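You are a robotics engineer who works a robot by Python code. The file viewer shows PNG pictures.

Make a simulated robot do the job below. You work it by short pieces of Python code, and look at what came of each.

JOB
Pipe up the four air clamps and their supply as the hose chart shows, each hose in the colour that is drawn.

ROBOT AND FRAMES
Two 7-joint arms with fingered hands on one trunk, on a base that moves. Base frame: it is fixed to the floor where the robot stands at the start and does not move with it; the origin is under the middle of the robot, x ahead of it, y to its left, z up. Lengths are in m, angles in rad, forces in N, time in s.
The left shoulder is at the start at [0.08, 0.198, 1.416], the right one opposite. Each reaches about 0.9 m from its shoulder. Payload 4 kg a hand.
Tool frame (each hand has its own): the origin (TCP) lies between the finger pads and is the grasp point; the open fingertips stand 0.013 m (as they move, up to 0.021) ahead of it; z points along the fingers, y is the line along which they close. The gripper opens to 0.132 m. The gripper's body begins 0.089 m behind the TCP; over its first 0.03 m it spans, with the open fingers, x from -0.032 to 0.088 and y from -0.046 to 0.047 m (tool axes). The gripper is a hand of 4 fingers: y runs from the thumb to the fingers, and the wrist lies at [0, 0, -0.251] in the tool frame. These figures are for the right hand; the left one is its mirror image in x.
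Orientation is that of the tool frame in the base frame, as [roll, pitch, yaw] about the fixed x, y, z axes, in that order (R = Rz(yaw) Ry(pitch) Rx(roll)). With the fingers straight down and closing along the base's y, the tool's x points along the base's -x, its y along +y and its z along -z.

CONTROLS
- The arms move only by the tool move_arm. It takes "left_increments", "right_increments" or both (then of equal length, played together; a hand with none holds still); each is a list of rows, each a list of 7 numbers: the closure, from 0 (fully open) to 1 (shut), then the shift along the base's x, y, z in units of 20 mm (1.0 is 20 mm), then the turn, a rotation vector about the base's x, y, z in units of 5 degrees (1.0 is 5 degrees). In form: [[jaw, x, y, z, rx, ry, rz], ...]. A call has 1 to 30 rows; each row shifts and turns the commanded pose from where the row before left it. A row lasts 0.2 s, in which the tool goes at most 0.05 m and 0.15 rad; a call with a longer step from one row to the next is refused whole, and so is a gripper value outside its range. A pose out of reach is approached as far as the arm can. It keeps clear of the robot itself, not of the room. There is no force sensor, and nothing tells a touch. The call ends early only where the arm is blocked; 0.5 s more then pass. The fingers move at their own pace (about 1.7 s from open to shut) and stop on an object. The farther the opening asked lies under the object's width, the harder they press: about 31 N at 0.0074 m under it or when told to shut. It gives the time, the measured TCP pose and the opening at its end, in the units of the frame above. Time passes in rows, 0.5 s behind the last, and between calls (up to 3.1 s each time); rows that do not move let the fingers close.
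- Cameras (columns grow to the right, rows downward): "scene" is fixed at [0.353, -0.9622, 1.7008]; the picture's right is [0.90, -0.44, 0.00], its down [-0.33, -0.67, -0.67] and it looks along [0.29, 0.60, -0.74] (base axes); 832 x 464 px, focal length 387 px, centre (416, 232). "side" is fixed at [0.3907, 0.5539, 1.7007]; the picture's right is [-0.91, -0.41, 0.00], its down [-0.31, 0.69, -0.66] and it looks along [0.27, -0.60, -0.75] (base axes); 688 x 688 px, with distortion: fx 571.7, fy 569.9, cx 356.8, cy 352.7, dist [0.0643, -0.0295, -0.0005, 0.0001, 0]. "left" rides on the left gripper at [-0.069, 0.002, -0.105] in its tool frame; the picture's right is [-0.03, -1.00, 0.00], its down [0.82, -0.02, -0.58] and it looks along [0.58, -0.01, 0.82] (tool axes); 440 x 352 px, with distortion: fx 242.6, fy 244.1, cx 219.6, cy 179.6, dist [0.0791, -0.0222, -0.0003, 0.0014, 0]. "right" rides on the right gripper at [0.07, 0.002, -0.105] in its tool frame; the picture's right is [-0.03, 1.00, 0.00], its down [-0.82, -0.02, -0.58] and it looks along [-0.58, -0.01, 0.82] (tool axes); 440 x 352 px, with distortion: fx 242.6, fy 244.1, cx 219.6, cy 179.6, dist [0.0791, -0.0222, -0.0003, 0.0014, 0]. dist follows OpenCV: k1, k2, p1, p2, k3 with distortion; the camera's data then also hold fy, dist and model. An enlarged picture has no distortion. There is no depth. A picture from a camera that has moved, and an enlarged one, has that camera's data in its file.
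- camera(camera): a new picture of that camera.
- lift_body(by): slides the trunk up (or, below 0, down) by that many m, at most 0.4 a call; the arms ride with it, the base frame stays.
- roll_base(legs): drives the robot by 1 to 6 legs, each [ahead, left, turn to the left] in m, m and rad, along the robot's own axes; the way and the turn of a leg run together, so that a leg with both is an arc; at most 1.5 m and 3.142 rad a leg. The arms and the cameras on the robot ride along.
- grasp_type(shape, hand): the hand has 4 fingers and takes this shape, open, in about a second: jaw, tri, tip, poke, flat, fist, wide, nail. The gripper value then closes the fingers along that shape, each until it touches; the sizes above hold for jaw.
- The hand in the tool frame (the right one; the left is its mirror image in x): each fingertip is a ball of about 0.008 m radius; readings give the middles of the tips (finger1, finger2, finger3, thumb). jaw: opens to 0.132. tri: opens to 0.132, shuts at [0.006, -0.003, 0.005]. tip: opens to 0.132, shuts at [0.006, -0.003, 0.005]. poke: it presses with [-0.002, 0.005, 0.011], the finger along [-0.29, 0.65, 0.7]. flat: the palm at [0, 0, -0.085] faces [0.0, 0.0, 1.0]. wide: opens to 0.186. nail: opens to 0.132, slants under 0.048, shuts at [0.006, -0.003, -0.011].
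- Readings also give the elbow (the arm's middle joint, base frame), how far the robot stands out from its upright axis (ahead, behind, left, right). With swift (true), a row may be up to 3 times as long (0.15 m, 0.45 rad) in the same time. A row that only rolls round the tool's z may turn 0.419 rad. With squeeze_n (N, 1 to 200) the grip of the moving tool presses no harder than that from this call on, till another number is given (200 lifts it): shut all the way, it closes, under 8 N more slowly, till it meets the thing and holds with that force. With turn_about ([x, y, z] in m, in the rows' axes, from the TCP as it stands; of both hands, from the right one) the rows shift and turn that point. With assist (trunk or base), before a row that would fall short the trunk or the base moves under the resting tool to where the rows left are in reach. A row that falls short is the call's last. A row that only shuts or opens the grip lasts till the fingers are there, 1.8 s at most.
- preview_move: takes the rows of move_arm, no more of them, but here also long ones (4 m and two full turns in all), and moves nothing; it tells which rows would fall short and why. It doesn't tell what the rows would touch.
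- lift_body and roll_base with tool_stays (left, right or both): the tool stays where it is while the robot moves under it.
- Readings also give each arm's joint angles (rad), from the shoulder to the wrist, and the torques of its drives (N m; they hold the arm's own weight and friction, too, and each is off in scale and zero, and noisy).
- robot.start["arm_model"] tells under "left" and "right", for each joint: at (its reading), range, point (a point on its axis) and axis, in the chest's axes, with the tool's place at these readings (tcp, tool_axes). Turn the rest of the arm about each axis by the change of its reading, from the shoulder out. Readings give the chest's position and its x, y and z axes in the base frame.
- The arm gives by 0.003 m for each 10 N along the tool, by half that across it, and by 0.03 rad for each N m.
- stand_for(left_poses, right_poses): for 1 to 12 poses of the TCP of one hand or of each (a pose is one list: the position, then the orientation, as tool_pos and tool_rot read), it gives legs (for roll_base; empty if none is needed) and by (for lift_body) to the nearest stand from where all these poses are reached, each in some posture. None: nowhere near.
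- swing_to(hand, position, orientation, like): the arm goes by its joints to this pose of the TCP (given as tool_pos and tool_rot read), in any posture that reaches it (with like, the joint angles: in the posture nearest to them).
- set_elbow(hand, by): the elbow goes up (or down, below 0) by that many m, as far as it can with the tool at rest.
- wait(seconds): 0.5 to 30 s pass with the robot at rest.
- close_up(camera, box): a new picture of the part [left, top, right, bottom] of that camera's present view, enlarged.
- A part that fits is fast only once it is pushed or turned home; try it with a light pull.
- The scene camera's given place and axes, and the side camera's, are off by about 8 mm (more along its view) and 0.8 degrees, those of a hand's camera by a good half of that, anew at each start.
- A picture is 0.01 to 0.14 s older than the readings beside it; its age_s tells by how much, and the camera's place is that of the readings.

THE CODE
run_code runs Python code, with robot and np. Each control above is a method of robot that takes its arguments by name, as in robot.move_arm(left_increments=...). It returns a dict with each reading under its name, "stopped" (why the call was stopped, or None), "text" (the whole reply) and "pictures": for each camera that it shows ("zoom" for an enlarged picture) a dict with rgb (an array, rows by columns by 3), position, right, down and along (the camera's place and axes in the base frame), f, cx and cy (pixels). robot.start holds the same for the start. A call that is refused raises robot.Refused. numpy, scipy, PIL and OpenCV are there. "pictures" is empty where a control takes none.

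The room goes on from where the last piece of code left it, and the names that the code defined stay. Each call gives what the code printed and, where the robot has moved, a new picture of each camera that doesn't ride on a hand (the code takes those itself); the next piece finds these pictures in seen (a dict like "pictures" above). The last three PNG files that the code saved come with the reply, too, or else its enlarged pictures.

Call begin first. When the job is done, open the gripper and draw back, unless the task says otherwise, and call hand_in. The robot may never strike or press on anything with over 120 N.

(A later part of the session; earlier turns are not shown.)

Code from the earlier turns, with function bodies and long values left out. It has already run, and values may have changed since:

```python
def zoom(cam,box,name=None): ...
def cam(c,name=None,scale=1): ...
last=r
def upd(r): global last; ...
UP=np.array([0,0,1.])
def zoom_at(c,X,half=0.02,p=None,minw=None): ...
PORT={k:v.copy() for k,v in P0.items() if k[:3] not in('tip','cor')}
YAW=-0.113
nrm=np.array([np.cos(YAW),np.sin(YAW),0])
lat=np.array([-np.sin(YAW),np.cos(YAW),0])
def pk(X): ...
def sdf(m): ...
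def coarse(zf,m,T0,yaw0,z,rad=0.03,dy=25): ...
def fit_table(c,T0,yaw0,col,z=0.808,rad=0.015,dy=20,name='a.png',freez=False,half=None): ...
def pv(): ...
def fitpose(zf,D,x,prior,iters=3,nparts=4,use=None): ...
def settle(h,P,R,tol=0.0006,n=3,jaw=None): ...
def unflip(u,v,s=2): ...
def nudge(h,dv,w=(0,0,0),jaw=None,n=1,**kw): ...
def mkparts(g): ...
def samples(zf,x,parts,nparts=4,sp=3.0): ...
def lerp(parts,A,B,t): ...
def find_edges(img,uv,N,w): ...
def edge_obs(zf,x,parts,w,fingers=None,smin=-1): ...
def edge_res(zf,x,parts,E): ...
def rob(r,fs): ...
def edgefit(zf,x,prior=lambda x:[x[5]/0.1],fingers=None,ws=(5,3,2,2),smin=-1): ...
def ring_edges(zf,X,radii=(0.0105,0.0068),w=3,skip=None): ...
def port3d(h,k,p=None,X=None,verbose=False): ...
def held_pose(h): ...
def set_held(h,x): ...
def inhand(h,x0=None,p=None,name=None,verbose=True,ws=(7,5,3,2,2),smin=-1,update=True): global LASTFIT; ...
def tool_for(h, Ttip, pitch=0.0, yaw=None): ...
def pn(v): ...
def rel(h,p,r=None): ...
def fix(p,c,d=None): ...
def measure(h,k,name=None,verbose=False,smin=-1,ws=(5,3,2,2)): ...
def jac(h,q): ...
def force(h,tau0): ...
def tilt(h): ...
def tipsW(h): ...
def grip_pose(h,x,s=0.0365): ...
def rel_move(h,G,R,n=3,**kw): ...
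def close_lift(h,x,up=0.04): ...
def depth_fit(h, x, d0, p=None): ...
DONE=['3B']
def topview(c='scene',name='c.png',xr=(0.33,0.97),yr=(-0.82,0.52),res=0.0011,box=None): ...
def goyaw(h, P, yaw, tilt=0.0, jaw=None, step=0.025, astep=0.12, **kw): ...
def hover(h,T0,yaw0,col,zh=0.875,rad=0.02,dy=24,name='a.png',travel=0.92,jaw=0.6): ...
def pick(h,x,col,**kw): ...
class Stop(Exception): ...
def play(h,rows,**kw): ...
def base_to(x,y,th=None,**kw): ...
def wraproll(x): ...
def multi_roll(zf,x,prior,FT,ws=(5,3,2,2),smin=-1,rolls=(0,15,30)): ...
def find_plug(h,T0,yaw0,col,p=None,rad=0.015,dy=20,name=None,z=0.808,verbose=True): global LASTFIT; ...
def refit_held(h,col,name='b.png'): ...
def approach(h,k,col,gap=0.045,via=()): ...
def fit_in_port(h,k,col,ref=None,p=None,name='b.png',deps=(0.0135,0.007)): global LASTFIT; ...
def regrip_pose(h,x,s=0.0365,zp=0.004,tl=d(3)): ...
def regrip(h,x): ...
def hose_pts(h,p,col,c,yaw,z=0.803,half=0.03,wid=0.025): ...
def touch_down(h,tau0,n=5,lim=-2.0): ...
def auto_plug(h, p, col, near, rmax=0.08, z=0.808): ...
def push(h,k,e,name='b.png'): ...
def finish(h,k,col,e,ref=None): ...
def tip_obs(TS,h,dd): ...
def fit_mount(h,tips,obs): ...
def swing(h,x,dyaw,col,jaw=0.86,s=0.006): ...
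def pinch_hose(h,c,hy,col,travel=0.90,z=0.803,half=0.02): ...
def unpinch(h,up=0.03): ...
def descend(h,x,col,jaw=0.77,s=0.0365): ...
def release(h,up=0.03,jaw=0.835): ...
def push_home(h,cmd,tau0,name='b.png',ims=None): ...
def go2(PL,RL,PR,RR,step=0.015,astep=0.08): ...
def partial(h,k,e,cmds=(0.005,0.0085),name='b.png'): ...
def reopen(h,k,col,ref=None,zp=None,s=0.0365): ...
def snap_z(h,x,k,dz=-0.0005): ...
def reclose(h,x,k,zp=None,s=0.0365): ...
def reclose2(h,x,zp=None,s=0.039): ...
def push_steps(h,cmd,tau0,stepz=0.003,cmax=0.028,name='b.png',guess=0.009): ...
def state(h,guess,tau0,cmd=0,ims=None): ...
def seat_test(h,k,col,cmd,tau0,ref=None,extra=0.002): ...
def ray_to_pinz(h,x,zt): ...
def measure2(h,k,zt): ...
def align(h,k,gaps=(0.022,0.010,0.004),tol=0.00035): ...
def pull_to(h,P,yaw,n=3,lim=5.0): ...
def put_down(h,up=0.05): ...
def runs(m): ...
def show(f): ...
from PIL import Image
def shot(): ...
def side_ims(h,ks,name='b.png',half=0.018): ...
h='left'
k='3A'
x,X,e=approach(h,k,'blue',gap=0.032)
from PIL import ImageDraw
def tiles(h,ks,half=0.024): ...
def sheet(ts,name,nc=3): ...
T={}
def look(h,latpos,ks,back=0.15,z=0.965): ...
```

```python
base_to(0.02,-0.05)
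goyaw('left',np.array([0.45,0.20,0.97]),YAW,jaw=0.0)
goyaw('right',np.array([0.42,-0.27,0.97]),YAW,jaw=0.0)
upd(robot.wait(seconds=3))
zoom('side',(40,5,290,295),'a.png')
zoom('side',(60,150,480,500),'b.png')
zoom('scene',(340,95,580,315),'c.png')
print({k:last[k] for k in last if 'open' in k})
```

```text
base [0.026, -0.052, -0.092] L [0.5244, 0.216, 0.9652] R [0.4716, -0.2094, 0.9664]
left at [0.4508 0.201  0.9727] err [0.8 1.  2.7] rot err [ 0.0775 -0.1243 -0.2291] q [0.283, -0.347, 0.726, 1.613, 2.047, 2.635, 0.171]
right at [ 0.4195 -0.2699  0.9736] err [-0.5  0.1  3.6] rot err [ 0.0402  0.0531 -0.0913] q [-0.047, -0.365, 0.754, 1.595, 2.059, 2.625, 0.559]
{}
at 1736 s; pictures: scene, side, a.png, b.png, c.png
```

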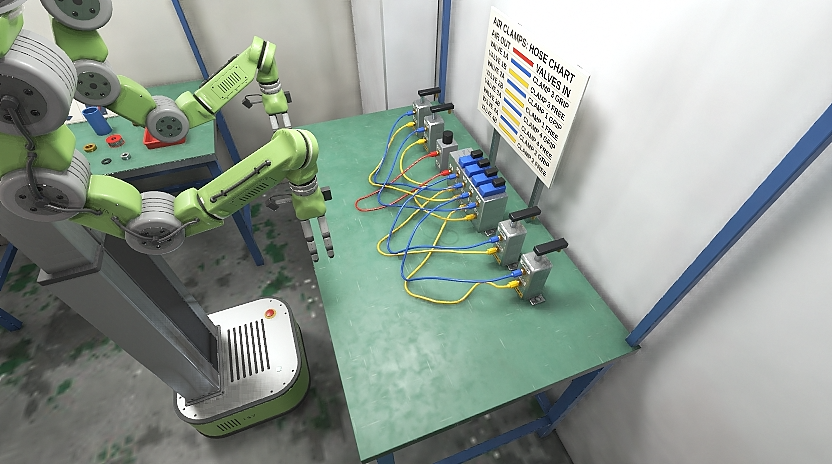

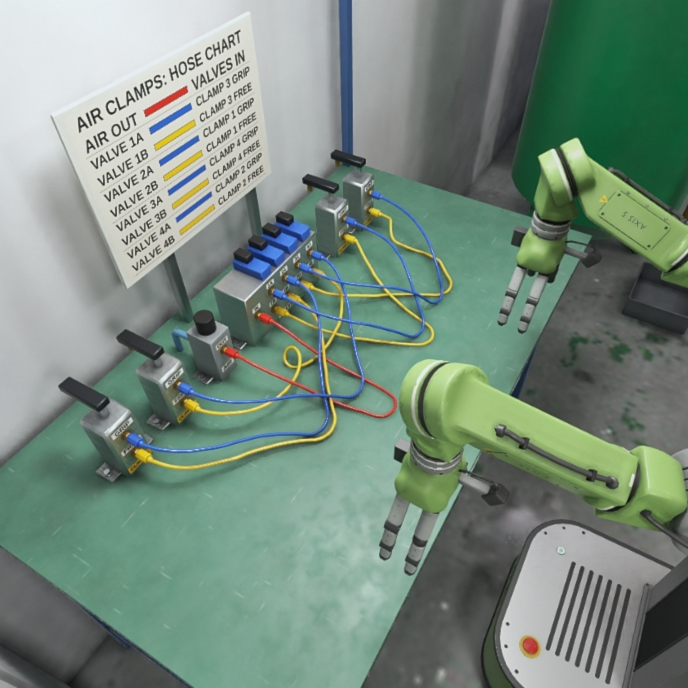

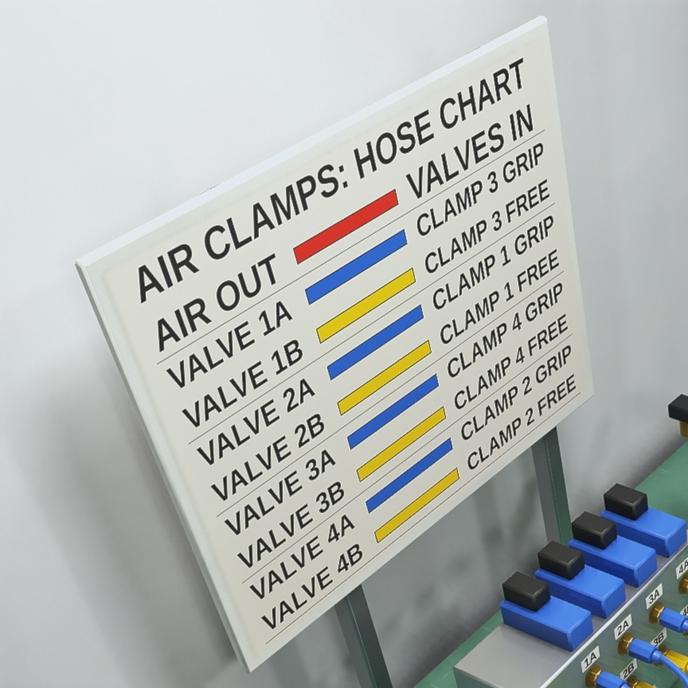

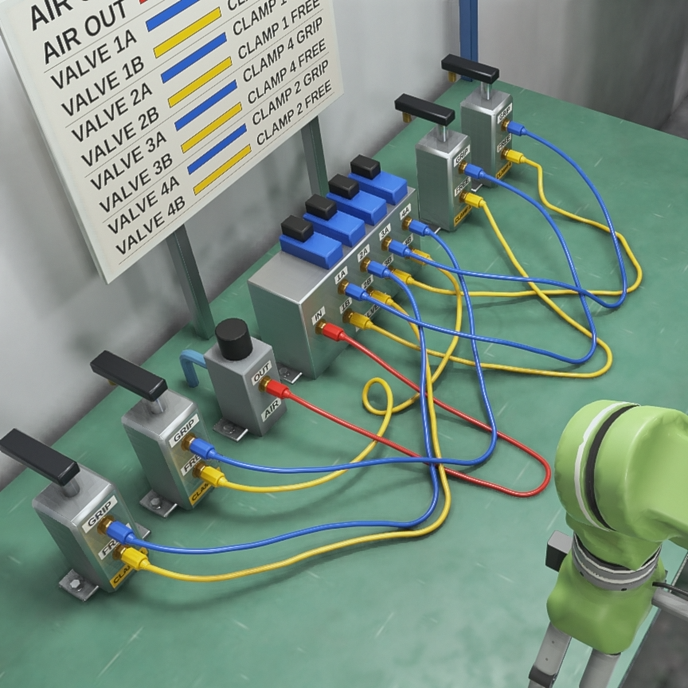

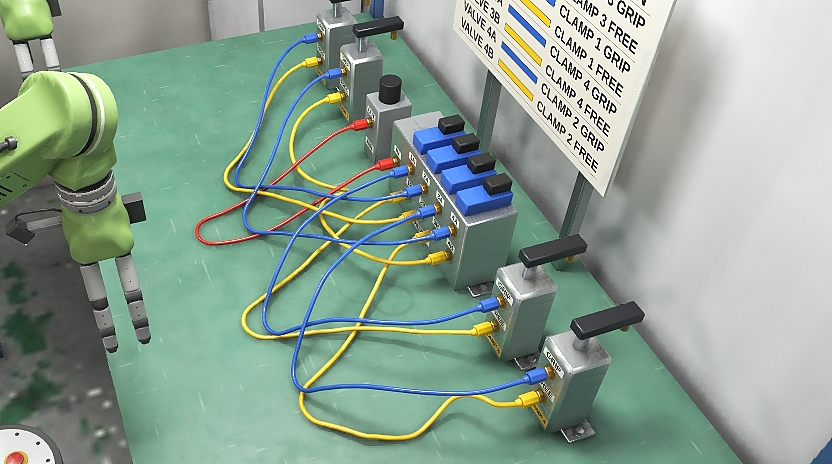

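Request:
hand_in()

```text
Handed in.
```

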